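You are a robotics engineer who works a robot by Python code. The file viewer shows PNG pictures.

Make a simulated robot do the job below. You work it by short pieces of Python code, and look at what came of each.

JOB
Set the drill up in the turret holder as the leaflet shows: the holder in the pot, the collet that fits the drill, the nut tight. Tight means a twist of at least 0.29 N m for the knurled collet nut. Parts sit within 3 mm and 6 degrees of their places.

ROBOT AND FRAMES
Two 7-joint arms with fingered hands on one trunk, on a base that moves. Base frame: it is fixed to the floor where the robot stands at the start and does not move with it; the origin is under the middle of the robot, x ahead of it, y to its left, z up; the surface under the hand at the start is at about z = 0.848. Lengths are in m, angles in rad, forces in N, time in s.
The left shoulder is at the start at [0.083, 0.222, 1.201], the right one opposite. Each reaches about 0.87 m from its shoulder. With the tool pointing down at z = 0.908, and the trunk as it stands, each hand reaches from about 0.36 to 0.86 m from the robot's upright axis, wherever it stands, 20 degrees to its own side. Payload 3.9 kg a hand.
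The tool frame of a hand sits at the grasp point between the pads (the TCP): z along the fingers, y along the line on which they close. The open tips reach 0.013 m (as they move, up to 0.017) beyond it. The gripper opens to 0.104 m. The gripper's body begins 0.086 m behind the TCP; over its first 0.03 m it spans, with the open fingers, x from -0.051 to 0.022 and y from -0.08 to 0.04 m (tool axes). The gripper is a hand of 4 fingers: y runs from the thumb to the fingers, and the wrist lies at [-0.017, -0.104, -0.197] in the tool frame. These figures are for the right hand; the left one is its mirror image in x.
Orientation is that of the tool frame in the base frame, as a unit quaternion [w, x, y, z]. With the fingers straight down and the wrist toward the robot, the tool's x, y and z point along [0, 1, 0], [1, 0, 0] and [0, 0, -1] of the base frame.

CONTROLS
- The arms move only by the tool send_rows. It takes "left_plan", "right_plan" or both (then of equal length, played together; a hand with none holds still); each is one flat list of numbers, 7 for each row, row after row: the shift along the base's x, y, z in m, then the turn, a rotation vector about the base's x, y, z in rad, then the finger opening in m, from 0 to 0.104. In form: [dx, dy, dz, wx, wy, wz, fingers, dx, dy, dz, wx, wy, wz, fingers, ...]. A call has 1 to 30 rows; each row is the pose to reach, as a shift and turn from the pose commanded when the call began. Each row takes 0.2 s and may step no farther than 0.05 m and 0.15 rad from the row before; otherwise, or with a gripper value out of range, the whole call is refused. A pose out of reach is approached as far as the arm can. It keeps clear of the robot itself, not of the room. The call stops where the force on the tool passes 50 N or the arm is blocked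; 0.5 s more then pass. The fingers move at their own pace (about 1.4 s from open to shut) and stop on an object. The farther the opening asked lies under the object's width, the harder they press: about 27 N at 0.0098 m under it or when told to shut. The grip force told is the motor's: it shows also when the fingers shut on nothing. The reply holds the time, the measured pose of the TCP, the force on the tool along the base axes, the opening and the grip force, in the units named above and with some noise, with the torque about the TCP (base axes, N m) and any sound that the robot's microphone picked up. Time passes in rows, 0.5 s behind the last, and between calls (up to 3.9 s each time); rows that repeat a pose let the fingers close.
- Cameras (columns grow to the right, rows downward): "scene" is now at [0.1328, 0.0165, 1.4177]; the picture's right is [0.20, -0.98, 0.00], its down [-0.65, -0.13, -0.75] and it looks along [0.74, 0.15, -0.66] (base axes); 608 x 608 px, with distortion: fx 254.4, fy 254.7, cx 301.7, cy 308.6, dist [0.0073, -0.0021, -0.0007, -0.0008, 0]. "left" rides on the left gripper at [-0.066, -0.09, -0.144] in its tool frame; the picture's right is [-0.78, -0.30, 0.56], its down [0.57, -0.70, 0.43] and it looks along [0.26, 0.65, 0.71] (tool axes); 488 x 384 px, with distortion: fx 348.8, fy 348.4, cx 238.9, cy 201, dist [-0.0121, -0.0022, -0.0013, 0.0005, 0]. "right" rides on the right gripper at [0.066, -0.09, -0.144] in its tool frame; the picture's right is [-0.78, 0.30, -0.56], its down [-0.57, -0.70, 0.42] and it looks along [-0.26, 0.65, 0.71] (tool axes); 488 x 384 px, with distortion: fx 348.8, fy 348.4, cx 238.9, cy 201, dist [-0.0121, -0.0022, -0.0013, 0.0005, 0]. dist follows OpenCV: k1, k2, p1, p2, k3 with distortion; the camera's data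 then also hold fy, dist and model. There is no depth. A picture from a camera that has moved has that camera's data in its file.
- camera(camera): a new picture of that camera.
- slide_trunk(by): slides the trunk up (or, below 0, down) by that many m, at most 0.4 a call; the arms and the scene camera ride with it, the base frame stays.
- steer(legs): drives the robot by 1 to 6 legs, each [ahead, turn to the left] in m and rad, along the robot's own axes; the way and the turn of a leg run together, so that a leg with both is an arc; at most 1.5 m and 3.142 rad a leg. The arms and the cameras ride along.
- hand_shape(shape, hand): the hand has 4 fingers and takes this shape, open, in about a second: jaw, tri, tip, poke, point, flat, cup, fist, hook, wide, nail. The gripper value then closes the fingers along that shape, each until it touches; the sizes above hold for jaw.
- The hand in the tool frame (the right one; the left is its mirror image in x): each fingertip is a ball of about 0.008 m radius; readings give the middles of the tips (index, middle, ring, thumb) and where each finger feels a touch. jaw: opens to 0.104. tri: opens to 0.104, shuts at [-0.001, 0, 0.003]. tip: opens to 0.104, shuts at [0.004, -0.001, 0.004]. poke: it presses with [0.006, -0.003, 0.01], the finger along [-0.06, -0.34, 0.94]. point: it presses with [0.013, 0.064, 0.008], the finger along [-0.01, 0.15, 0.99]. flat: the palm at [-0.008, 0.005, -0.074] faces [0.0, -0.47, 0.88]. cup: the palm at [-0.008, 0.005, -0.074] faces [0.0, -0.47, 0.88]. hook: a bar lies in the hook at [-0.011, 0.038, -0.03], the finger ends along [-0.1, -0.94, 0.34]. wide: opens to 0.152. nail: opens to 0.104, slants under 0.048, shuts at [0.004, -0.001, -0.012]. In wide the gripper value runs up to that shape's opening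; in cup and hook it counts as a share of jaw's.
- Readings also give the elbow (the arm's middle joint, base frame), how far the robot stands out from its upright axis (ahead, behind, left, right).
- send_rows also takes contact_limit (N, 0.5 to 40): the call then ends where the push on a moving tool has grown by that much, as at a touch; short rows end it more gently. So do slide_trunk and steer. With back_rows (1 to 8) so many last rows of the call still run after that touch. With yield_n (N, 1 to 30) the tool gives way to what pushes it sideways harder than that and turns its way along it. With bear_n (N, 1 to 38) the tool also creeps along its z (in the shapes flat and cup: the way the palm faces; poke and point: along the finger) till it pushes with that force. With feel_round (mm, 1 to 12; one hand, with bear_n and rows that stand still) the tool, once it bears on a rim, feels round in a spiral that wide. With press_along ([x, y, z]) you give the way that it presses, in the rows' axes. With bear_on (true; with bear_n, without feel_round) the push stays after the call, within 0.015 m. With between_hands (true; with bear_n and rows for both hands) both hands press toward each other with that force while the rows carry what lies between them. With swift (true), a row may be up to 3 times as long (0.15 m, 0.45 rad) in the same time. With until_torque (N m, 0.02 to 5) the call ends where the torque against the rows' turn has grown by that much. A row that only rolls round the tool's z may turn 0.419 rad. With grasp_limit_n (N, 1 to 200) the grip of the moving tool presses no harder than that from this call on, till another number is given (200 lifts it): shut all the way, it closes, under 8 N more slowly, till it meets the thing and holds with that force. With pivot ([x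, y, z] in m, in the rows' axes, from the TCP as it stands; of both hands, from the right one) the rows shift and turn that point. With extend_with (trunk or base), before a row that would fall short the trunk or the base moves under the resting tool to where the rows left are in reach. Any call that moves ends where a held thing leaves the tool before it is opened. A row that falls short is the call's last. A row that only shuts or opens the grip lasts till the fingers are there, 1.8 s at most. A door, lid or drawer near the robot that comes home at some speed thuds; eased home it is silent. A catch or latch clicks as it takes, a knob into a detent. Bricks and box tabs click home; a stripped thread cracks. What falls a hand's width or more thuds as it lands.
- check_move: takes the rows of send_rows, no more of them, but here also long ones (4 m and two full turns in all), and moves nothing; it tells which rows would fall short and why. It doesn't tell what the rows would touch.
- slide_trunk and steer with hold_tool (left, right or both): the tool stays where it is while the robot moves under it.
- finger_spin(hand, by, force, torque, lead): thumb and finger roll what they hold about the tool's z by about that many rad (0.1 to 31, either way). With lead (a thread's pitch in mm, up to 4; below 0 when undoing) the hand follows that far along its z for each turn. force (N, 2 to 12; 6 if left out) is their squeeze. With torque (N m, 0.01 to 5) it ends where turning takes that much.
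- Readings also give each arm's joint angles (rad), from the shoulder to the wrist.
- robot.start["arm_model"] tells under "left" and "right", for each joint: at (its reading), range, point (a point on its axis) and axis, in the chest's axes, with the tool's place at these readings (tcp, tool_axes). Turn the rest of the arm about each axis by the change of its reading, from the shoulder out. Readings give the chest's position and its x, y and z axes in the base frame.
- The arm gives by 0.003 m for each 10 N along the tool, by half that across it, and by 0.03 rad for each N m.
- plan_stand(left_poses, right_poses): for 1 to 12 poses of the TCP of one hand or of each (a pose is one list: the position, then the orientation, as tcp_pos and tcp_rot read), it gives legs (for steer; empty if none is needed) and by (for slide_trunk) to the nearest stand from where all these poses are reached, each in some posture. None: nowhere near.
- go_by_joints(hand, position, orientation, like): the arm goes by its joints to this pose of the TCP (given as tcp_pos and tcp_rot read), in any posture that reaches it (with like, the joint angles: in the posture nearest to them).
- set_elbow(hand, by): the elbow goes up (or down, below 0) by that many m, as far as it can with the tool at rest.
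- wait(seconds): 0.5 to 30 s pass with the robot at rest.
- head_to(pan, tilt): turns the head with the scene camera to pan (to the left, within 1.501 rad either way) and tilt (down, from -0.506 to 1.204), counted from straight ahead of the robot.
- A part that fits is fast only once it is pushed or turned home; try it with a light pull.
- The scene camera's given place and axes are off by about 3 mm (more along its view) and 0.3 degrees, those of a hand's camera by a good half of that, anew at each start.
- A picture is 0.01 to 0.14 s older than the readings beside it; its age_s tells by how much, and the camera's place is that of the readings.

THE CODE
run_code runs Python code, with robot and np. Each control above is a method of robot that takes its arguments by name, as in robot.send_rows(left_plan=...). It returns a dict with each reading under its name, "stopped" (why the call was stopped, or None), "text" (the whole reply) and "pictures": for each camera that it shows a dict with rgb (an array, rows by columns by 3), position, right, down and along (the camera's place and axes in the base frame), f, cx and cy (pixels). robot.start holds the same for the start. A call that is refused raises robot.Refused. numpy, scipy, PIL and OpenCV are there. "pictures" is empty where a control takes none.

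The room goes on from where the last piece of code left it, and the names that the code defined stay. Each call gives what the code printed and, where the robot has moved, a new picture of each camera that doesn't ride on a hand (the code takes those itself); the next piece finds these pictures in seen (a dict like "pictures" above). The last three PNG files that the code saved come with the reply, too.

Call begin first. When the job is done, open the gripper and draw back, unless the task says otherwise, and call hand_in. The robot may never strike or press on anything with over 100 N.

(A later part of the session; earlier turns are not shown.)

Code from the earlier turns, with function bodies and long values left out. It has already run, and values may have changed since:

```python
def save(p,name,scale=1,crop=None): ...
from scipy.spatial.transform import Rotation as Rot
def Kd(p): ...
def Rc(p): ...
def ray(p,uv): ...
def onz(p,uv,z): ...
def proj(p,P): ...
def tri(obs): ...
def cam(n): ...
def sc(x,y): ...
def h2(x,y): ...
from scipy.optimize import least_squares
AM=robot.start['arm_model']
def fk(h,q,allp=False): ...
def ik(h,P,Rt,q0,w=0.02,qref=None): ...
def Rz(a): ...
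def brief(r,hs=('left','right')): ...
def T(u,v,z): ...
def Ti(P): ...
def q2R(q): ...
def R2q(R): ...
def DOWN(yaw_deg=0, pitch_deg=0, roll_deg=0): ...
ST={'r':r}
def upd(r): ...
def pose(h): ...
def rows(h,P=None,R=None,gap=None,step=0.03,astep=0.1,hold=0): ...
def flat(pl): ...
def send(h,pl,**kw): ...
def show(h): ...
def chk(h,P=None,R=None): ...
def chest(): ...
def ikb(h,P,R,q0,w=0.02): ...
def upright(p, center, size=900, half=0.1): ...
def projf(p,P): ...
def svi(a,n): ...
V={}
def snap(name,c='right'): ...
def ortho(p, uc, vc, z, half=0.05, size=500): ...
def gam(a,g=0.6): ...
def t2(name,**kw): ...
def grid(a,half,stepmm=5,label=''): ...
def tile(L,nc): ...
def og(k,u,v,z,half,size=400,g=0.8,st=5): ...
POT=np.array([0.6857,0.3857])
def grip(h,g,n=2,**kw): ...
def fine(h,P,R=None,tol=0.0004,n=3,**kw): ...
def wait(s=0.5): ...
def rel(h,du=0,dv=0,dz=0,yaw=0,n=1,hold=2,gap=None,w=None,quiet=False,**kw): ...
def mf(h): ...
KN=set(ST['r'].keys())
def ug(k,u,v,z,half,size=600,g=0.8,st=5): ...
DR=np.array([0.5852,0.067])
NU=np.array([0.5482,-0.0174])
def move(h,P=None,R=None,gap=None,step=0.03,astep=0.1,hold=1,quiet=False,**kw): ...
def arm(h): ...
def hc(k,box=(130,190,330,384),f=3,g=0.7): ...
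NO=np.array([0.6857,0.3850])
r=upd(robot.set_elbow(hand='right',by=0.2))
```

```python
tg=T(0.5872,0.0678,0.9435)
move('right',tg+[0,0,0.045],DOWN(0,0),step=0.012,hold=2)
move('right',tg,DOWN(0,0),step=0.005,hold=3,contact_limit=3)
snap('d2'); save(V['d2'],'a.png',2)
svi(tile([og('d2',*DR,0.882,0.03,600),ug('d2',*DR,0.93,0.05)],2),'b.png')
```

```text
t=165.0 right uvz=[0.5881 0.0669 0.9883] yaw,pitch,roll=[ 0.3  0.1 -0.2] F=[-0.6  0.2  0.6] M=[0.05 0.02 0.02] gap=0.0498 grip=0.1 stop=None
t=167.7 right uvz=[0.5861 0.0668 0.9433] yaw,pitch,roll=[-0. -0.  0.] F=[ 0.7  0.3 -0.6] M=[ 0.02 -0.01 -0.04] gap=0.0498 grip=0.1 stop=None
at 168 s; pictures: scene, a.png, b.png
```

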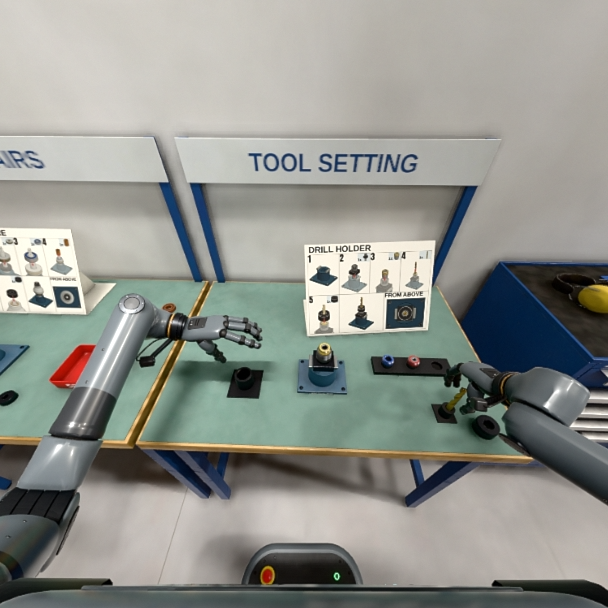

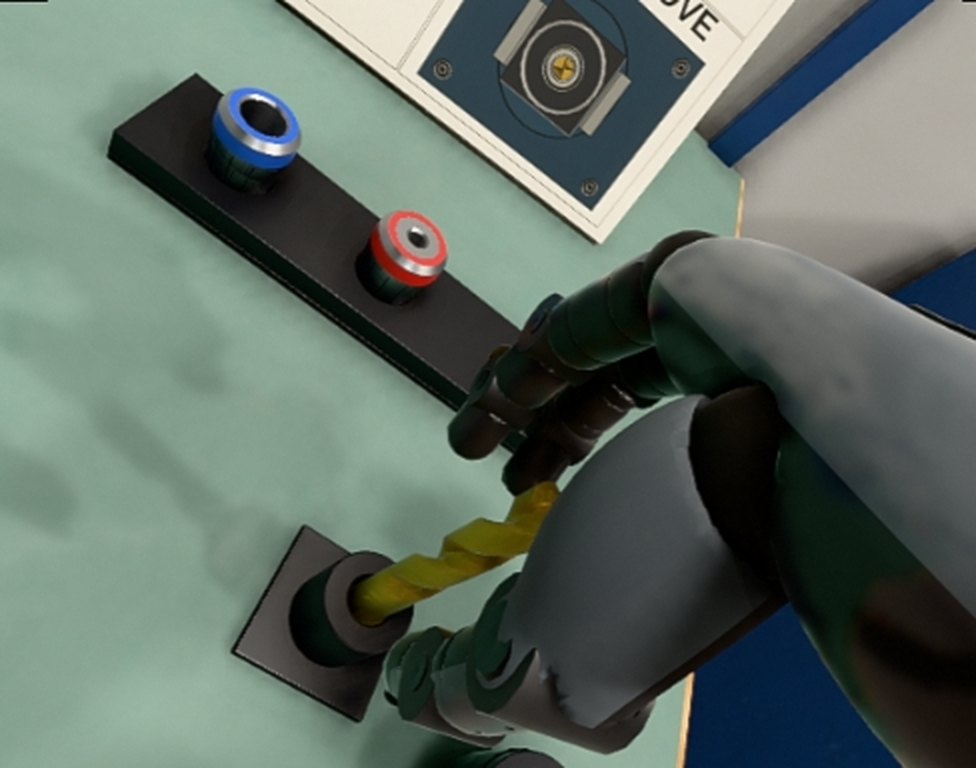

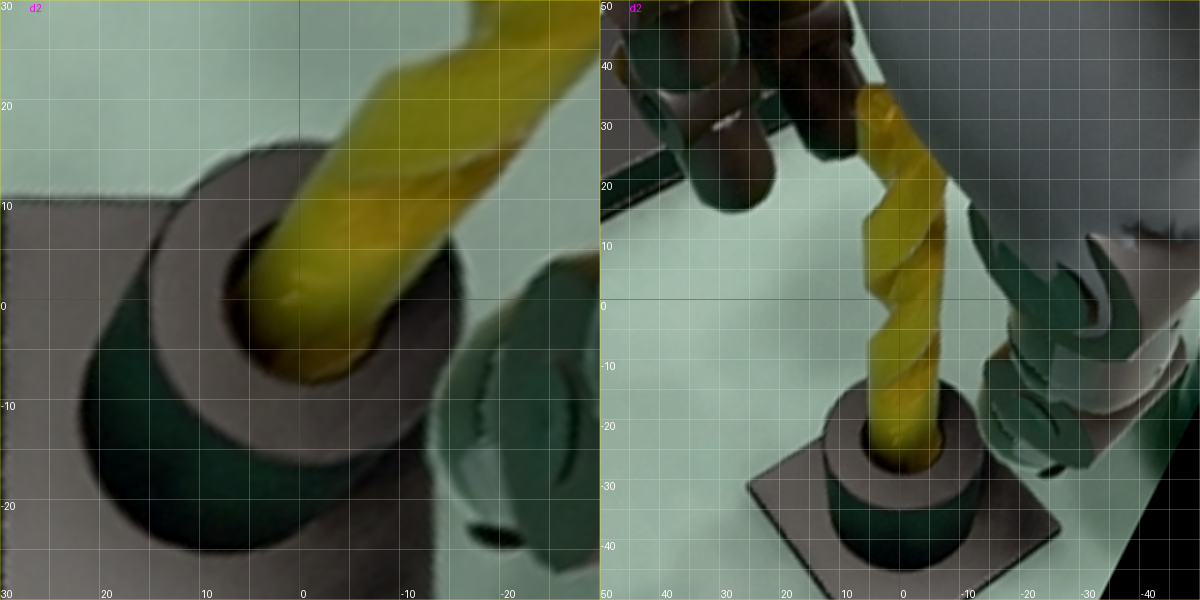

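```python
r=rel('right',du=0.0005,dv=0.0015,gap=0.028,hold=3)
r=grip('right',0.0,n=5,grasp_limit_n=5); show('right'); mf('right'); print(r['right_fingertips'])
snap('d3')
r=grip('right',0.0,n=6,grasp_limit_n=12); show('right'); mf('right'); print(r['right_fingertips'])
snap('d4')
svi(np.hstack([hc('d3'),hc('d4')]),'b.png')
svi(tile([ug('d3',*DR,0.93,0.05),ug('d4',*DR,0.93,0.05)],2),'a.png')
```

```text
t=169.0 right uvz=[0.5855 0.0694 0.9435] yaw,pitch,roll=[-0.   0.1  0.1] F=[-0.3  0.2 -0.4] M=[-0.   -0.03 -0.05] gap=0.0263 grip=0.0 stop=None
   meanF [ 0.11  0.17 -0.03]
t=171.0 right uvz=[0.5855 0.0694 0.9436] yaw,pitch,roll=[-0. -0.  0.] F=[-0.5 -0.6  0. ] M=[ 0.02 -0.05  0.01] gap=0.0039 grip=4.4 stop=None
   meanF [-0.17  0.03  0.19]
   extra {'right_touch': [[0.0022, 0.0042, 0.0044], [-0.0082, 0.0051, 0.004], None, [-0.0014, -0.0059, 0.0037]]}
[[0.0066, 0.0075, 0.0043], [-0.0111, 0.0099, 0.0041], [-0.0294, -0.0067, -0.0589], [0.0001, -0.0128, 0.0038]]
t=172.3 right uvz=[0.5855 0.0695 0.9437] yaw,pitch,roll=[-0.   0.1  0.1] F=[-0.1  0.1 -0.2] M=[ 0.    0.   -0.01] gap=0.002 grip=8.0 stop=None
   meanF [-0.17 -0.13 -0.1 ]
   extra {'right_touch': [[0.0021, 0.004, 0.0037], [-0.0081, 0.0045, 0.0037], None, [-0.0024, -0.0045, 0.0025]]}
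[[0.007, 0.0071, 0.004], [-0.0105, 0.0095, 0.0037], [-0.03, -0.0047, -0.0641], [-0.0005, -0.0109, 0.0028]]
at 172 s; pictures: scene, b.png, a.png
```

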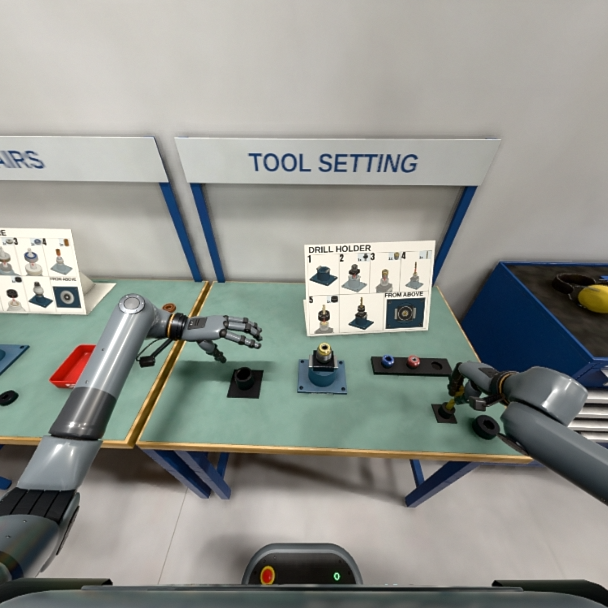

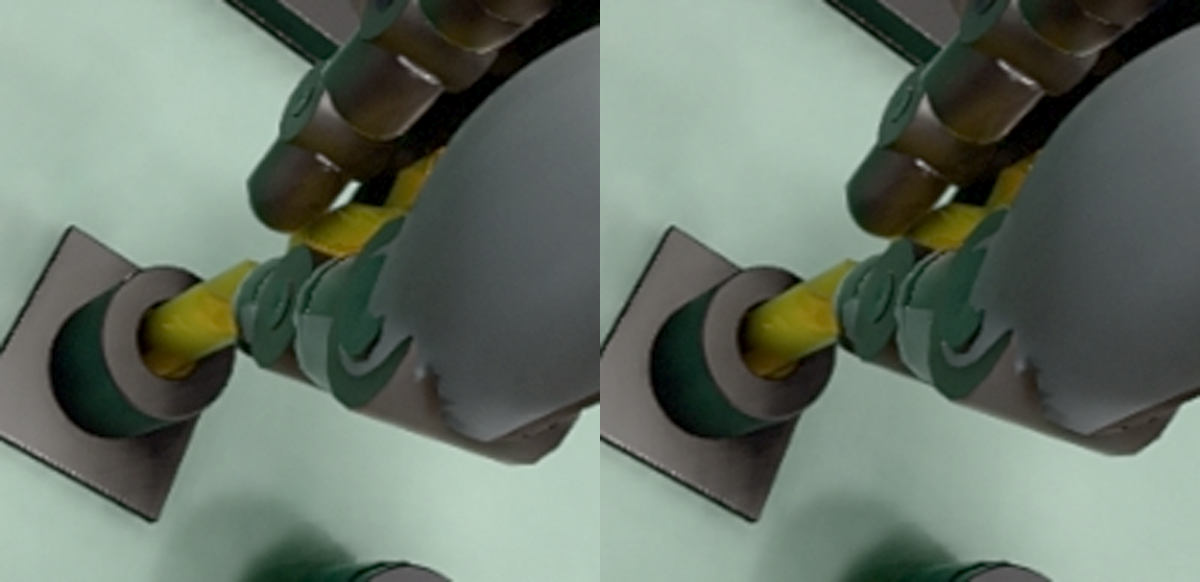

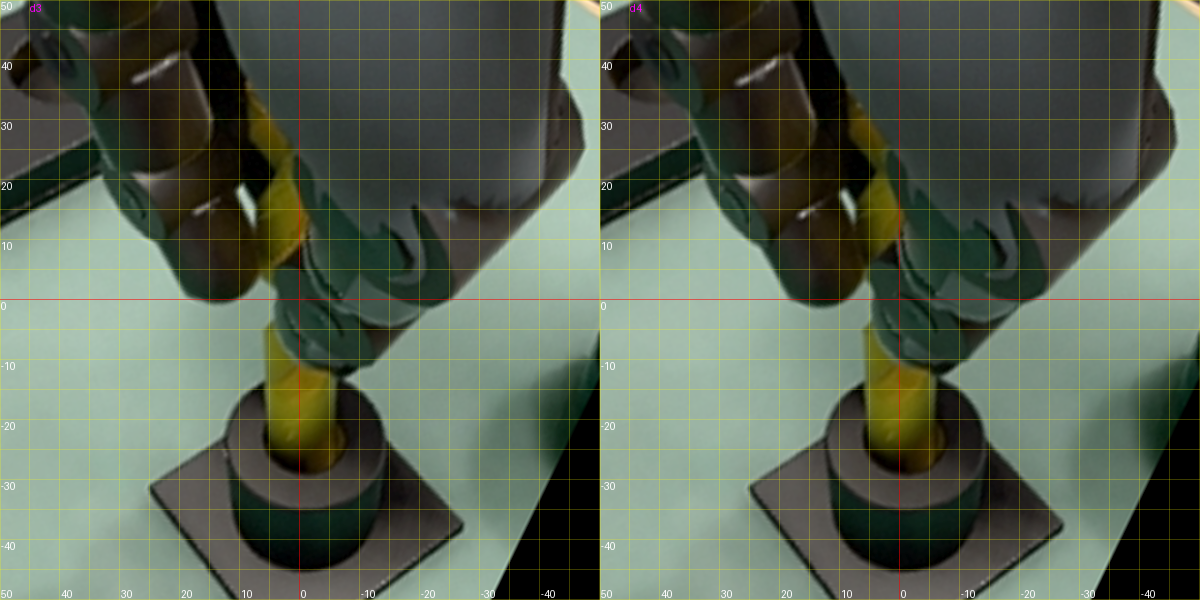

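```python
r=rel('right',dz=0.012,n=6,hold=3); print(r['right_fingertips'])
snap('d5')
if r['right_grip_force']>5 and r['right_mean force'][2]<-0.5:
    r=rel('right',dz=0.04,n=12,hold=3); print(r['right_fingertips'])
snap('d6')
svi(np.hstack([hc('d5'),hc('d6')]),'b.png')
```

```text
t=174.2 right uvz=[0.587 0.069 0.955] yaw,pitch,roll=[-0.   0.1  0.1] F=[ 1.2  0.1 -1.6] M=[-0.   -0.02 -0.01] gap=0.0037 grip=12.2 stop=None
   meanF [-0.32 -0.15 -1.19]
   extra {'right_touch': [[0.0025, 0.0039, 0.0029], [-0.0085, 0.0061, 0.0045], None, [-0.002, -0.0052, 0.0029]]}
[[0.0071, 0.0061, 0.0023], [-0.0105, 0.0095, 0.0037], [-0.03, -0.0047, -0.0641], [-0.0005, -0.0109, 0.0028]]
t=177.3 right uvz=[0.5858 0.0693 0.9945] yaw,pitch,roll=[-0.   0.1  0.1] F=[-0.6 -0.2 -1.4] M=[ 0.01  0.02 -0.04] gap=0.0034 grip=11.9 stop=None
   meanF [ 0.14  0.24 -1.08]
   extra {'right_touch': [[0.0025, 0.0032, 0.003], [-0.0076, 0.0058, 0.0041], None, [-0.0018, -0.0056, 0.003]]}
[[0.0075, 0.0071, 0.0027], [-0.0105, 0.0095, 0.0037], [-0.03, -0.0047, -0.0641], [-0.0005, -0.0109, 0.0028]]
at 177 s; pictures: scene, b.png
```

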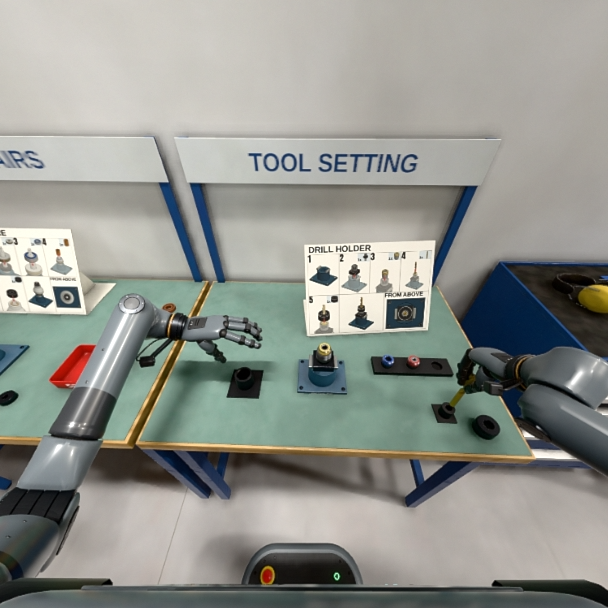

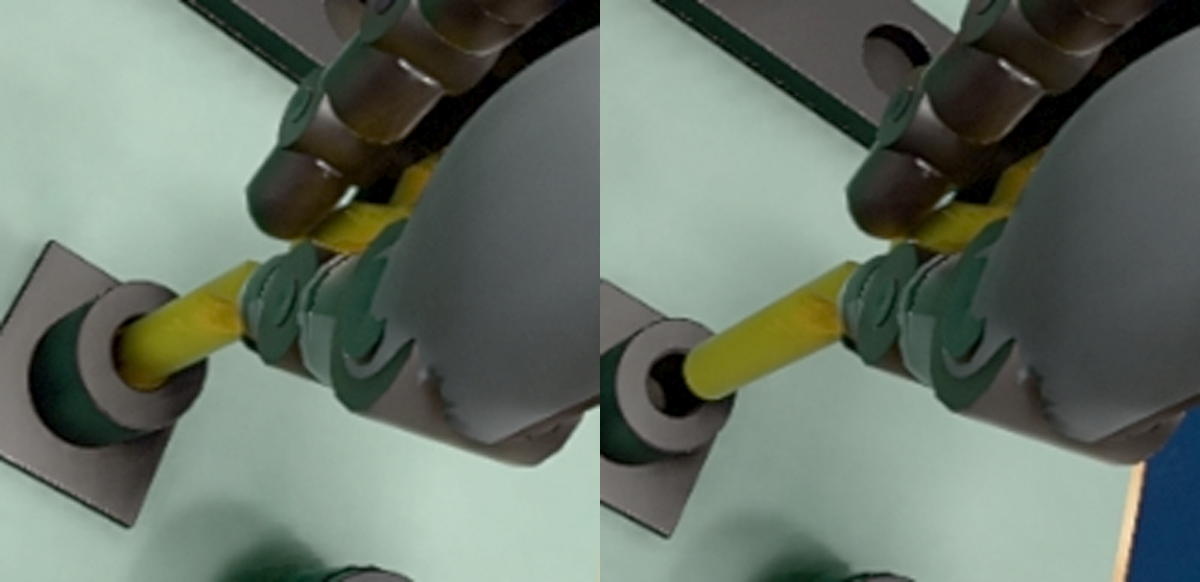

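```python
move('right',T(0.60,0.07,1.115),DOWN(0,0),step=0.012,hold=0)
move('right',T(NO[0],NO[1]+0.003,1.115),DOWN(0,0),step=0.015,hold=2); arm('right'); mf('right')
move('left',T(0.71,0.56,1.03),DOWN(-85,38),hold=2); arm('left')
wait()
snap('l10','left'); snap('d7')
save(V['l10'],'a.png',2); save(V['d7'],'b.png',2)
svi(tile([ug('l10',*POT,1.04,0.08),ug('d7',*POT,1.04,0.06)],2),'c.png')
```

```text
t=179.9 right uvz=[0.5998 0.0701 1.1161] yaw,pitch,roll=[-0.1  0.   0.3] F=[-0.1 -0.1 -1.4] M=[ 0.03 -0.03 -0.02] gap=0.0034 grip=12.3 stop=None
t=185.3 right uvz=[0.6868 0.3879 1.1144] yaw,pitch,roll=[-0.1 -0.1 -0.1] F=[ 0.2 -0.3 -0.5] M=[ 0.01 -0.03 -0.03] gap=0.004 grip=12.0 stop=None
   q [0.991, 0.841, -0.965, 2.168, 0.693, -1.649, 1.358] elbow [0.4601 0.0586 1.216 ]
   meanF [ 0.17  0.29 -1.51]
   extra {'right_touch': [[0.0014, 0.0043, 0.0031], [-0.0086, 0.0052, 0.0039], None, [-0.0028, -0.0049, 0.0041]]}
t=187.3 left uvz=[0.7092 0.5594 1.0298] yaw,pitch,roll=[-85.1  37.7  -0.1] F=[-0.4 -0.6  0.1] M=[-0.01  0.01 -0.01] gap=0.1039 grip=0.1 stop=None
   q [0.45, 0.48, -0.051, 1.524, 1.763, -1.466, -1.159] elbow [0.3602 0.7761 1.0776]
at 188 s; pictures: scene, a.png, b.png, c.png
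```

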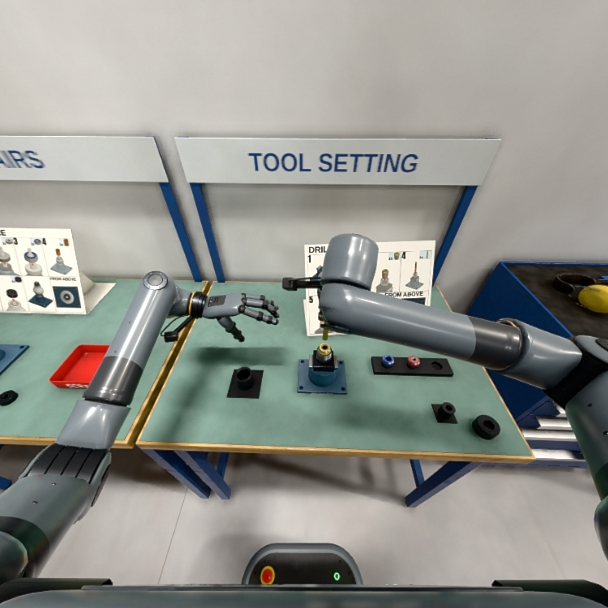

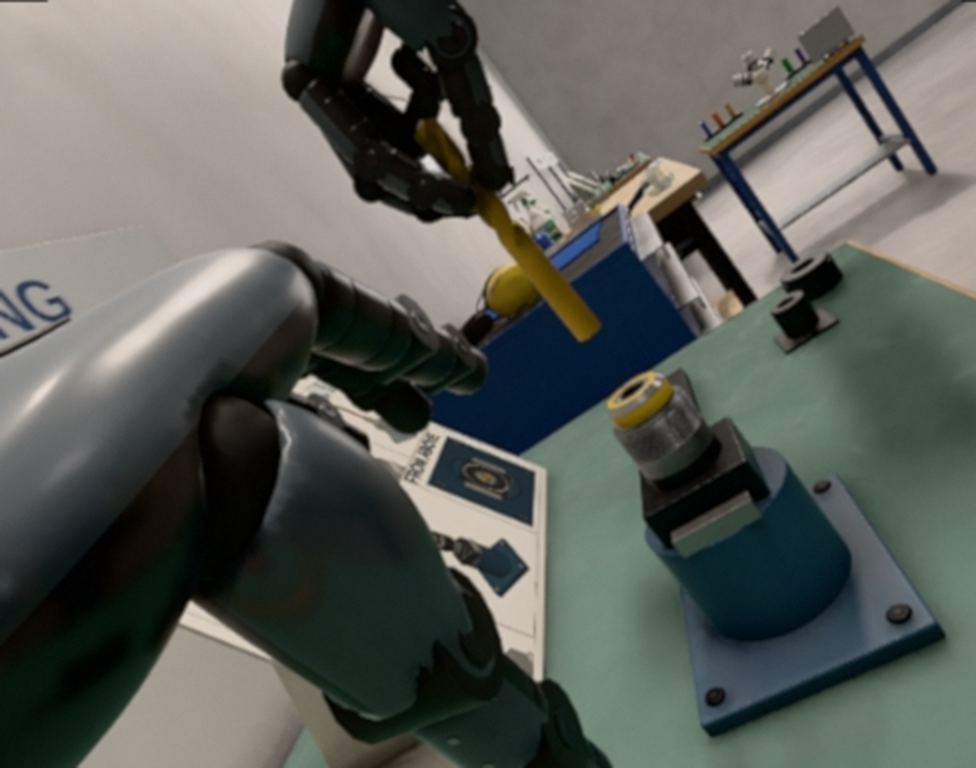

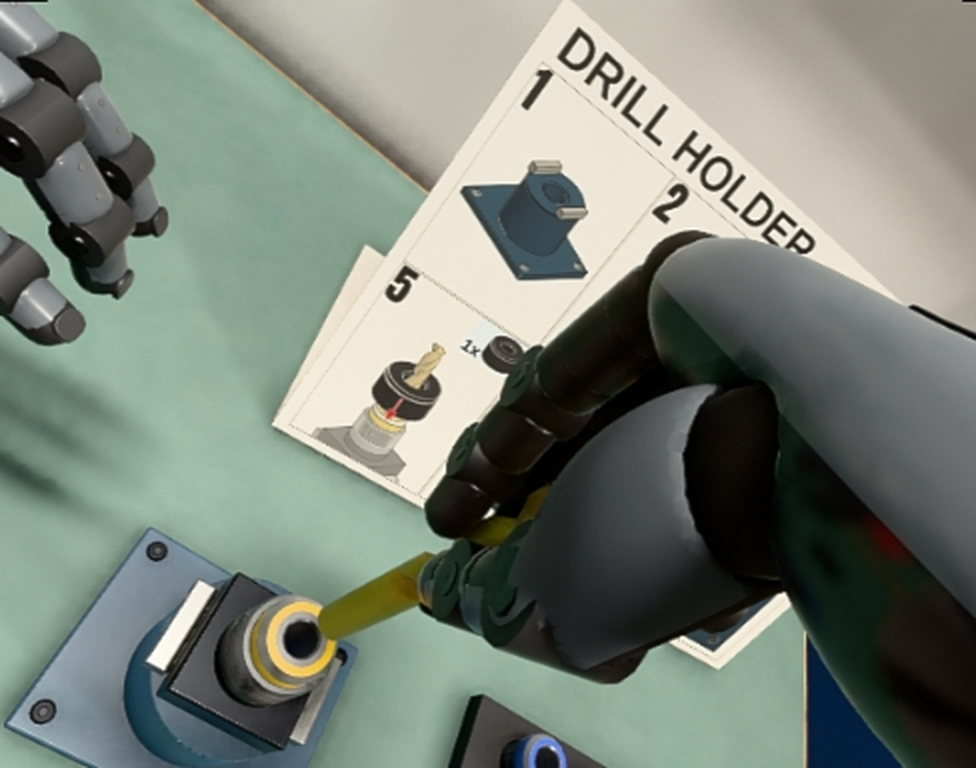

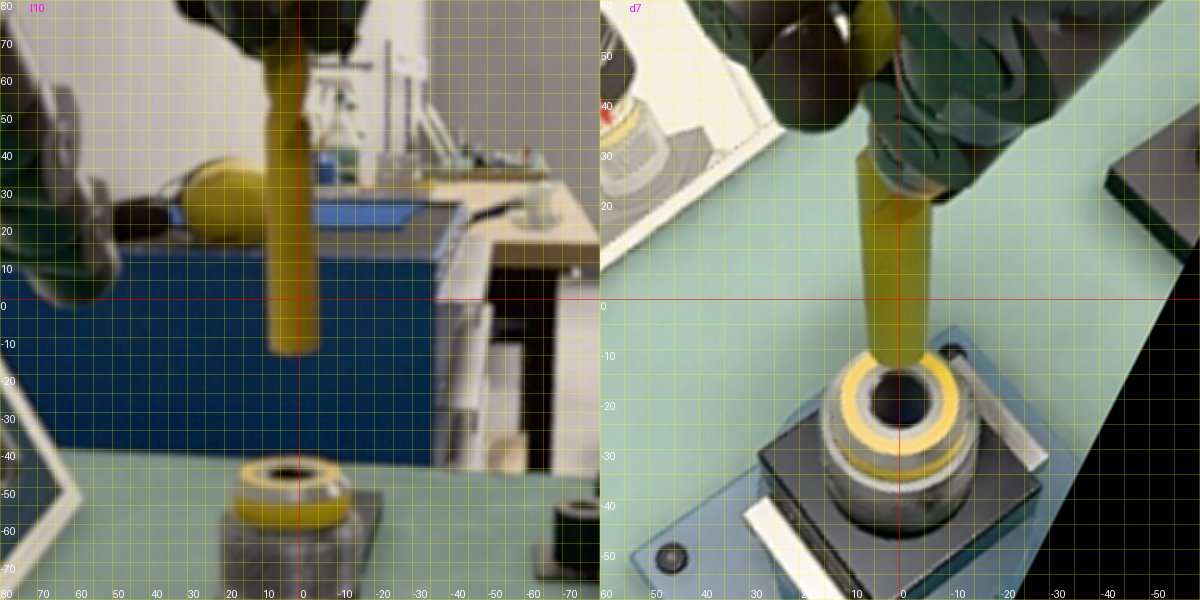

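```python
r=rel('right',dz=-0.028,n=10,hold=3,contact_limit=2.5)
snap('l11','left'); snap('d8')
svi(tile([ug('l11',*POT,0.995,0.025,st=2.5),ug('d8',*POT,0.995,0.025,st=2.5)],2),'c.png')
```

```text
t=190.5 right uvz=[0.6872 0.388  1.0871] yaw,pitch,roll=[-0.  -0.2 -0. ] F=[-0.1  1.2 -1.3] M=[ 0.01 -0.02  0.  ] gap=0.0026 grip=12.4 stop=None
   meanF [ 0.05 -0.19 -1.53]
   extra {'right_touch': [[0.0018, 0.0045, 0.0034], [-0.0078, 0.0047, 0.0042], None, [-0.0017, -0.0054, 0.003]]}
at 191 s; pictures: scene, c.png
```

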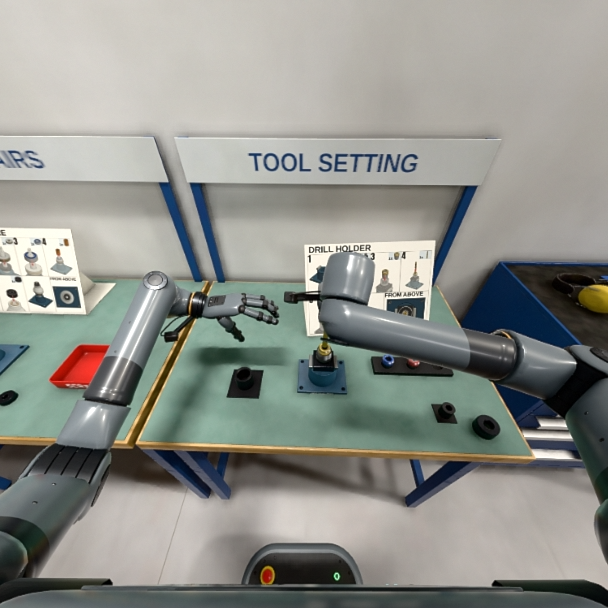

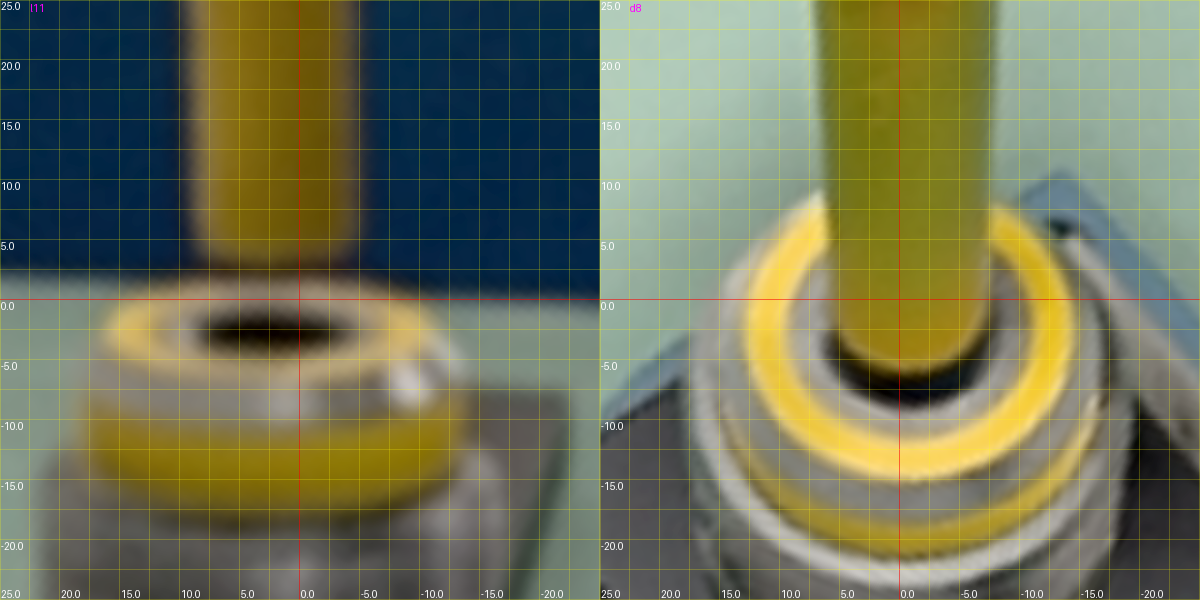

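```python
r=rel('right',du=0.0003,dz=-0.018,n=15,hold=3,contact_limit=3)
snap('l12','left'); snap('d9')
svi(tile([ug('l12',*POT,1.02,0.05),ug('d9',*POT,0.995,0.025,st=2.5)],2),'c.png')
```

```text
t=194.3 right uvz=[0.6879 0.388  1.0693] yaw,pitch,roll=[-0.  -0.2 -0. ] F=[ 0.2 -0.5 -0.2] M=[0.01 0.   0.01] gap=0.0027 grip=11.9 stop=None
   meanF [-0.1  -0.24 -0.84]
   extra {'right_touch': [[0.0019, 0.0046, 0.0028], [-0.008, 0.0057, 0.0055], None, [-0.0011, -0.005, 0.0032]]}
at 194 s; pictures: scene, c.png
```

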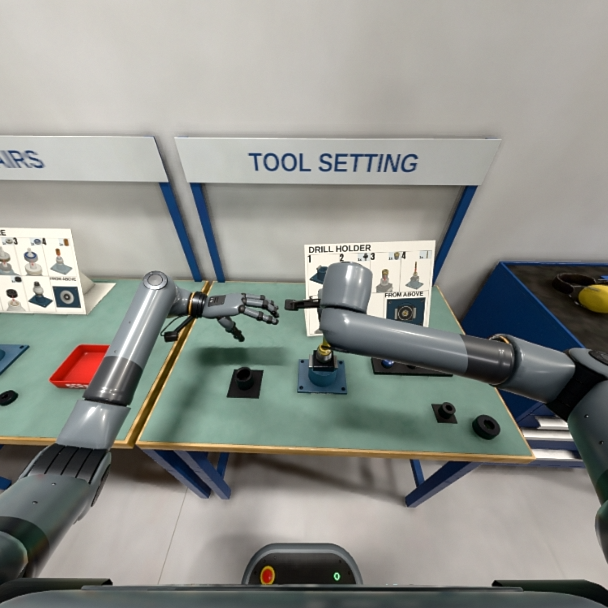

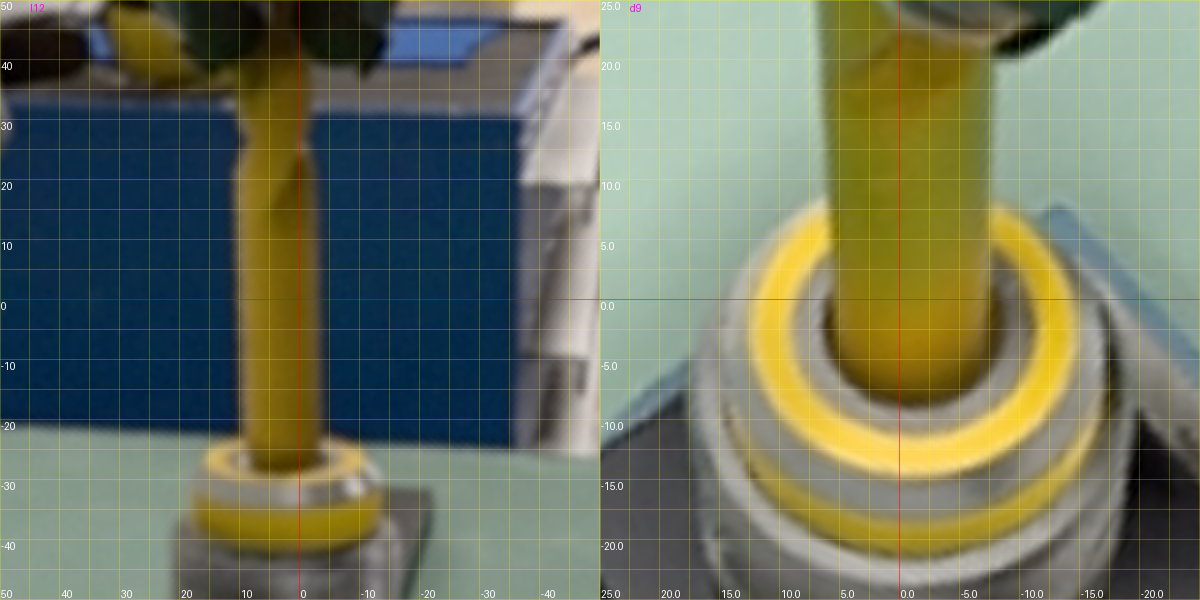

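```python
r=rel('right',du=-0.001,dz=-0.045,n=25,hold=3,contact_limit=3)
r=wait(); mf('right')
snap('l13','left'); snap('d10')
svi(tile([ug('l13',*POT,1.02,0.06),ug('d10',*POT,0.995,0.025,st=2.5)],2),'c.png')
```

```text
t=198.6 right uvz=[0.6864 0.3875 1.0395] yaw,pitch,roll=[-0.  -0.2 -0. ] F=[ 0.3 -0.1  0.7] M=[ 0.    0.03 -0.03] gap=0.0028 grip=12.6 stop=stopped in row 19 (right hand): the force on the tool changed by as much as was asked; the commanded pose now lies on the row's line, as far along as the tool got
   extra {'right_touch': [[0.0017, 0.0038, 0.0035], [-0.0083, 0.0052, 0.005], None, [-0.0021, -0.0059, 0.0029]], 'stopped in row 19 (right hand)': "the force on the tool changed by as much as was asked; the commanded pose now lies on the row's line, as far along as the tool got"}
   meanF [-0.07  0.75  0.67]
   extra {'right_touch': [[0.002, 0.0042, 0.0033], [-0.0082, 0.004, 0.0063], None, [-0.0019, -0.0057, 0.0025]]}
at 199 s; pictures: scene, c.png
```

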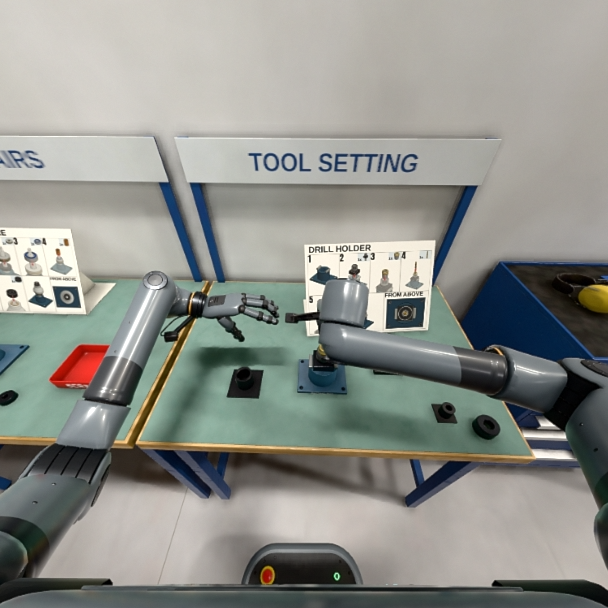

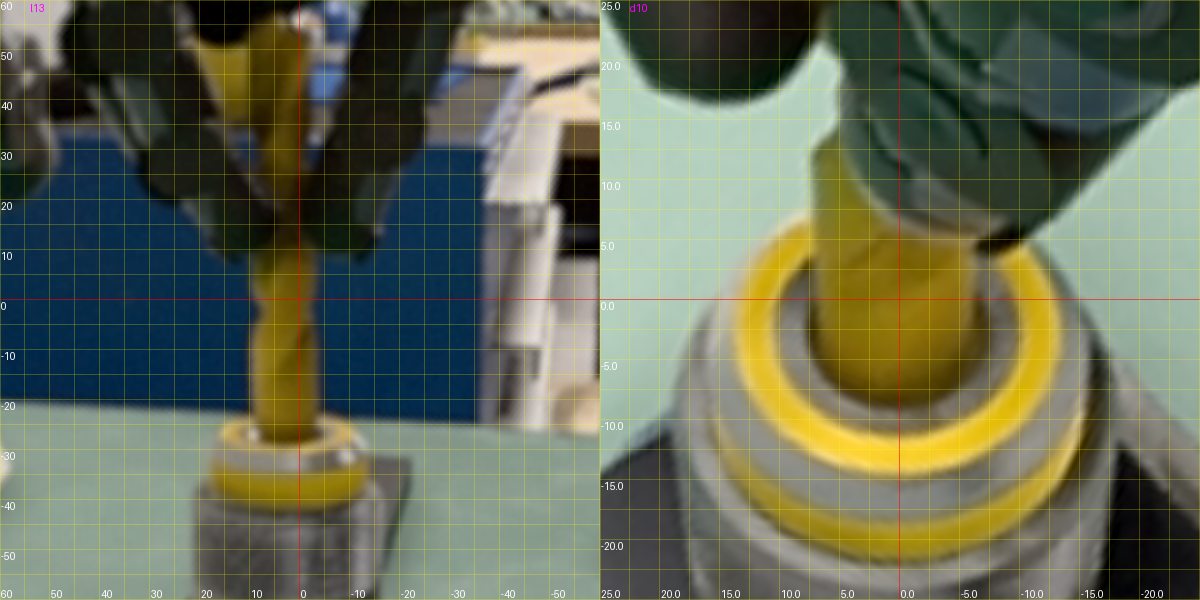

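```python
r=rel('right',dz=-0.002,n=2,hold=3)
snap('l14','left')
r=rel('right',dz=0.001,n=1,hold=1,quiet=True)
r=grip('right',0.045,n=3); show('right')
snap('l15','left')
r=rel('right',dz=0.075,n=10,hold=2)
snap('l16','left')
svi(tile([ug(k,*POT,1.03,0.06,400) for k in ('l14','l15','l16')],3),'c.png')
```

```text
t=200.2 right uvz=[0.6863 0.3876 1.0394] yaw,pitch,roll=[-0.  -0.1 -0.1] F=[-0.4 -0.6  2.7] M=[-0.01 -0.07 -0.01] gap=0.002 grip=11.7 stop=None
   meanF [-0.15 -0.13  2.45]
   extra {'right_touch': [[0.0022, 0.0044, 0.0041], [-0.0075, 0.0048, 0.0064], None, [-0.0018, -0.0057, 0.0034]]}
t=202.7 right uvz=[0.6872 0.3894 1.0389] yaw,pitch,roll=[-0.  -0.2 -0. ] F=[ 0.2 -0.4  0.6] M=[-0.03  0.    0.02] gap=0.0448 grip=0.1 stop=None
t=205.5 right uvz=[0.6859 0.3874 1.1111] yaw,pitch,roll=[-0.1 -0.1 -0.1] F=[0.1 0.6 0.9] M=[-0.02 -0.02  0.01] gap=0.0448 grip=0.1 stop=None
   meanF [-0.05 -0.28 -0.07]
at 206 s; pictures: scene, c.png
```

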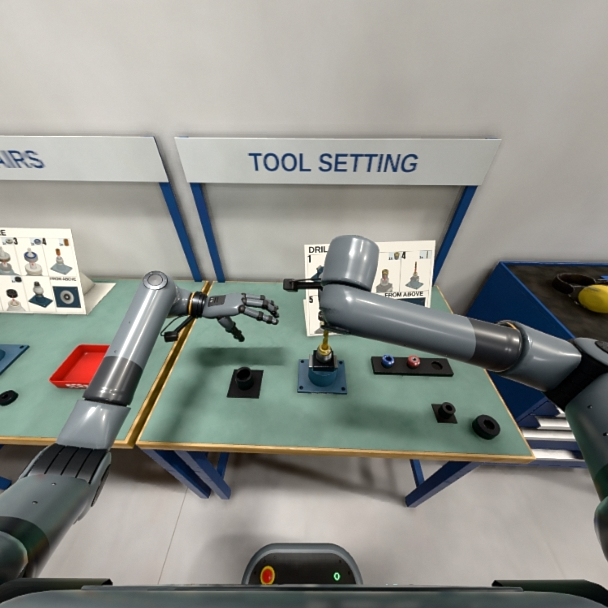

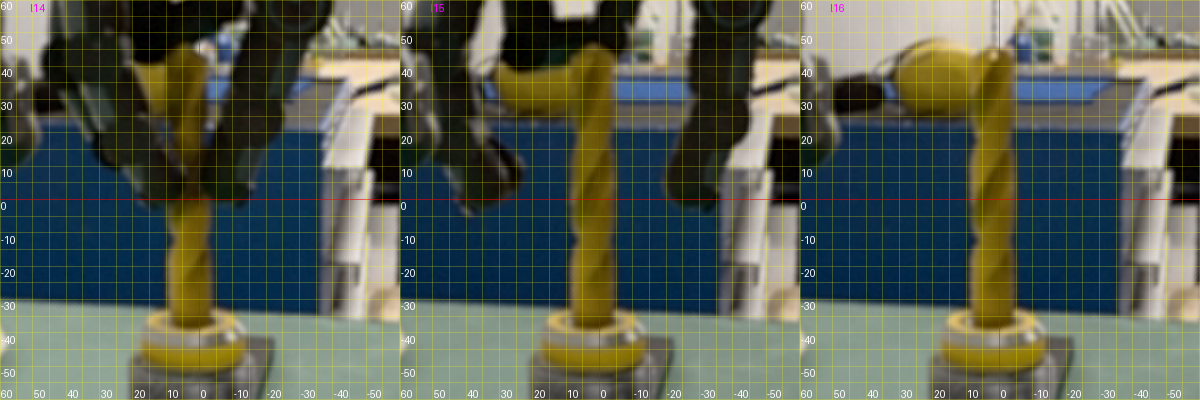

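```python
move('right',T(NO[0],NO[1],1.14),DOWN(0,0),gap=0.075)
move('left',T(0.71,0.60,1.03),DOWN(-85,38),hold=1)
arm('right')
qn=np.array(ST['r']['right_joint angles'])
for name,P in (('pot',T(0.686,0.386,0.985)),('nut',T(*NU,0.868))):
  for sgn in (1,-1):
    q=qn.copy()
    for a in np.arange(0,151 if sgn>0 else 91,30)*sgn:
        q,e,mg=ikb('right',P,DOWN(a,0,25),q)
        c,C=chest(); el=Ti(C@fk('right',q,True)[2][3]+c)
        print(name,a,q.round(2),round(e,2),round(mg,2),el)
```

```text
t=206.4 right uvz=[0.6852 0.3848 1.1419] yaw,pitch,roll=[-0.  -0.1 -0.1] F=[ 0.4 -0.2 -0.2] M=[-0.02  0.03  0.  ] gap=0.0745 grip=0.0 stop=None
t=207.3 left uvz=[0.7106 0.5983 1.0292] yaw,pitch,roll=[-85.   38.    0.1] F=[ 0.6 -0.9 -0.3] M=[-0.01 -0.02  0.01] gap=0.1039 grip=0.1 stop=None
   q [1.028, 0.857, -0.913, 2.185, 0.761, -1.693, 1.344] elbow [0.4652 0.0515 1.2309]
pot 0 [ 0.49  0.88 -0.89  2.1   0.43 -1.01  1.4 ] 0.0 0.41 [0.3644 0.0149 1.1289]
pot 30 [ 0.6   0.93 -0.83  1.97  1.1  -0.85  0.61] 0.0 0.54 [0.3867 0.0088 1.1585]
pot 60 [ 0.77  0.82 -0.79  1.67  1.64 -1.1  -0.17] 0.0 0.84 [0.4303 0.0439 1.1698]
pot 90 [ 1.04  0.66 -0.95  1.27  1.94 -1.42 -0.73] 0.0 0.59 [0.484  0.1037 1.2051]
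pot 120 [ 1.3   0.41 -1.19  0.83  2.09 -1.72 -1.26] 0.0 0.28 [0.5166 0.1954 1.2434]
pot 150 [ 1.41  0.06 -1.23  0.38  1.87 -2.01 -1.81] 0.02 0.0 [0.5035 0.3013 1.2481]
pot 0 [ 0.49  0.88 -0.89  2.1   0.43 -1.01  1.4 ] 0.0 0.41 [0.3644 0.0149 1.1289]
pot -30 [ 0.21  0.29 -0.68  2.01 -0.2  -1.45  1.49] 0.0 0.5 [0.3019 0.1477 1.0215]
pot -60 [ 0.22 -0.01 -0.68  1.79 -0.61 -1.7   1.81] 0.0 0.3 [0.2995 0.2349 1.016 ]
pot -90 [ 0.36 -0.24 -0.59  1.47 -0.79 -1.96  2.19] 0.0 0.05 [0.3258 0.3003 1.04  ]
nut 0 [ 0.    1.76 -1.07  1.82  0.78  0.32  1.13] 0.0 0.69 [ 0.2361 -0.0825  1.3204]
nut 30 [ 0.19  1.57 -1.14  1.36 -0.13  0.82  1.59] 0.0 1.0 [ 0.2594 -0.0805  1.2705]
nut 60 [ 0.47  1.38 -1.26  1.01 -0.48  1.26  1.45] 0.0 0.74 [ 0.3114 -0.0629  1.2329]
nut 90 [ 0.74  1.23 -1.51  0.8  -0.67  1.54  1.15] 0.0 0.47 [ 0.3693 -0.0347  1.2238]
nut 120 [ 0.91  1.14 -1.67  0.8  -0.91  1.65  0.86] 0.0 0.36 [ 0.4045 -0.013   1.231 ]
nut 150 [ 1.03  1.14 -1.75  0.98 -1.2   1.63  0.63] 0.0 0.37 [ 0.419  -0.0063  1.2503]
nut 0 [ 0.    1.76 -1.07  1.82  0.78  0.32  1.13] 0.0 0.69 [ 0.2361 -0.0825  1.3204]
nut -30 [ 0.78  1.84 -1.72  2.04  2.71  0.34 -0.28] 0.0 0.15 [ 0.2601 -0.0753  1.3547]
nut -60 [ 1.49  1.61 -2.57  2.1   2.86  0.83  0.13] 0.25 0.0 [ 0.3291 -0.058   1.3613]
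nut -90 [ 0.9   1.65 -2.    2.14  2.86  1.09  0.34] 0.86 0.0 [ 0.2998 -0.0727  1.3198]
at 207 s; pictures: scene
```

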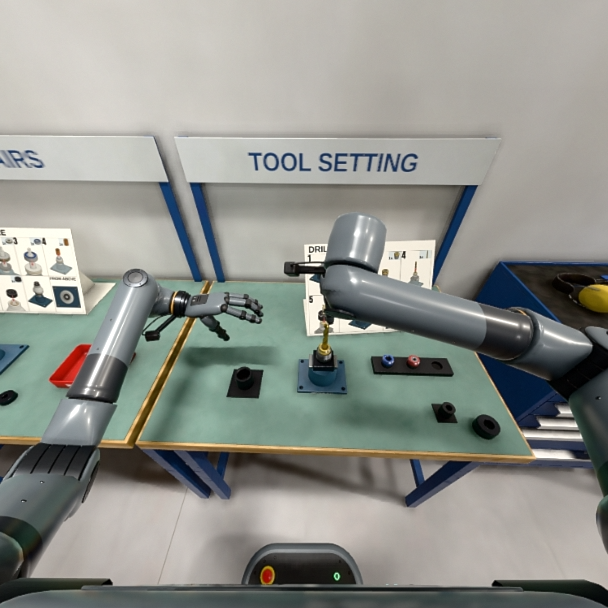

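```python
def iks(h,P,R,q0,ez):
    c,C=chest(); Pl=C.T@(np.array(P)-c); Rl=C.T@R; rg=np.array(AM[h]['range'])
    def f(q):
        p,R_,pts=fk(h,q,True)
        return np.r_[(p-Pl)*10,Rot.from_matrix(R_@Rl.T).as_rotvec()*2,(pts[3][2]+c[2]-ez)*1.0]
    s=least_squares(f,np.clip(q0,rg[:,0]+1e-3,rg[:,1]-1e-3),bounds=(rg[:,0],rg[:,1]),max_nfev=80)
    return s.x,np.linalg.norm(f(s.x)),Ti(C@fk(h,s.x,True)[2][3]+c)
for yaw in (-60,-40,-20,0):
    for ez in (1.08,1.15,1.22):
        q,e,el=iks('right',T(*NU,0.868),DOWN(yaw,0,25),[-0.5,1.2,-0.3,2.0,0,-0.8,1.5],ez)
        print(yaw,ez,q.round(2),round(e,3),el)
```

```text
-60 1.08 [-0.61  0.53  0.03  2.07 -0.05 -0.85  1.51] 0.0 [0.0685 0.0666 1.0799]
-60 1.15 [-0.66  0.92 -0.12  2.05 -0.1  -0.79  1.98] 0.0 [ 0.0842 -0.0146  1.1499]
-60 1.22 [-0.65  1.27 -0.28  2.04 -0.17 -0.76  2.4 ] 0.0 [ 0.1283 -0.0636  1.2199]
-40 1.08 [-0.61  0.52  0.17  2.06  0.43 -0.75  0.87] 0.0 [0.0697 0.0654 1.0799]
-40 1.15 [-0.7   0.88  0.01  2.03  0.28 -0.54  1.36] 0.0 [ 0.0744 -0.009   1.1499]
-40 1.22 [-0.73  1.22 -0.15  1.96 -0.07 -0.39  2.01] 0.0 [ 0.1104 -0.0579  1.2199]
-20 1.08 [-0.54  0.56  0.3   1.99  0.94 -0.85  0.26] 0.0 [0.0893 0.049  1.0799]
-20 1.15 [-0.65  0.9   0.14  1.99  0.99 -0.56  0.51] 0.0 [ 0.0874 -0.0162  1.1499]
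-20 1.22 [-0.71  1.22 -0.04  1.96  0.82 -0.26  0.92] 0.0 [ 0.1154 -0.0597  1.2199]
0 1.08 [-0.39  0.64  0.42  1.46 -1.65  1.06  2.53] 0.0 [0.134  0.0241 1.0799]
0 1.15 [-0.5   0.98  0.12  1.46 -1.23  0.76  2.48] 0.0 [ 0.1301 -0.0339  1.1499]
0 1.22 [-0.53  1.3  -0.18  1.52 -0.67  0.49  2.22] 0.0 [ 0.1544 -0.0697  1.2199]
at 207 s; pictures: none, as the robot has not moved
```

```python
move('right',T(0.66,0.15,1.14),DOWN(-10,0,0)); arm('right')
chk('right',T(*NU,1.0),DOWN(-50,0,25))
move('right',T(0.59,0.03,1.05),DOWN(-45,0,10)); arm('right')
chk('right',T(*NU,0.95),DOWN(-50,0,25))
```

```text
t=209.6 right uvz=[0.6599 0.1484 1.1389] yaw,pitch,roll=[-9.9 -0.1 -0.1] F=[0.8 0.4 0.3] M=[-0.01  0.02  0.02] gap=0.0747 grip=0.1 stop=None
   q [0.363, 1.607, -0.34, 2.386, 1.012, -1.271, 1.206] elbow [ 0.2872 -0.0776  1.3128]
every row is in reach
right fingertips at the last pose, as now bent (base frame): [[0.551, -0.206, 1.002], [0.533, -0.214, 0.993], [0.474, -0.183, 1.037], [0.505, -0.127, 0.998]]
t=211.6 right uvz=[0.5903 0.0309 1.0514] yaw,pitch,roll=[-45.1  -0.1  10. ] F=[ 0.1  0.2 -0.2] M=[ 0.03 -0.03  0.03] gap=0.0747 grip=0.0 stop=None
   q [-0.581, 1.377, 0.248, 2.429, 0.609, -1.271, 1.641] elbow [ 0.1662 -0.0802  1.2486]
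every row is in reach
right fingertips at the last pose, as now bent (base frame): [[0.551, -0.207, 0.951], [0.533, -0.215, 0.941], [0.473, -0.184, 0.986], [0.504, -0.128, 0.947]]
at 212 s; pictures: scene
```

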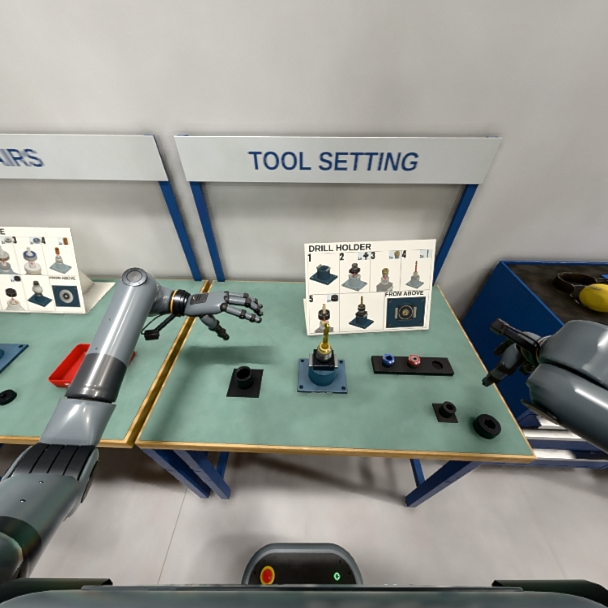

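```python
RN=DOWN(-50,0,25)
wait(); snap('n0')
move('right',T(*NU,0.93),RN,step=0.015,astep=0.05,hold=3); arm('right')
wait(); snap('n1'); save(V['n1'],'a.png',2)
svi(tile([og(k,*NU,0.8756,0.035,400) for k in ('c2','c3','n0','n1')]+[ug('c3',*NU,0.862,0.035,400,g=0.5),ug('n1',*NU,0.862,0.035,400,g=0.5)],3),'b.png')
print(ST['r']['right_fingertips'])
```

```text
t=214.7 right uvz=[ 0.5487 -0.0155  0.9302] yaw,pitch,roll=[-49.9   0.2  25. ] F=[ 0.1 -0.2  0.1] M=[0.01 0.02 0.03] gap=0.0747 grip=0.1 stop=None
   q [-0.782, 0.955, 0.093, 2.211, 0.178, -0.745, 1.651] elbow [ 0.0668 -0.02    1.18  ]
[[0.0113, 0.0457, 0.0049], [-0.0108, 0.0445, 0.0036], [-0.0304, -0.0068, -0.0536], [0.0003, -0.0459, 0.0029]]
at 216 s; pictures: scene, a.png, b.png
```

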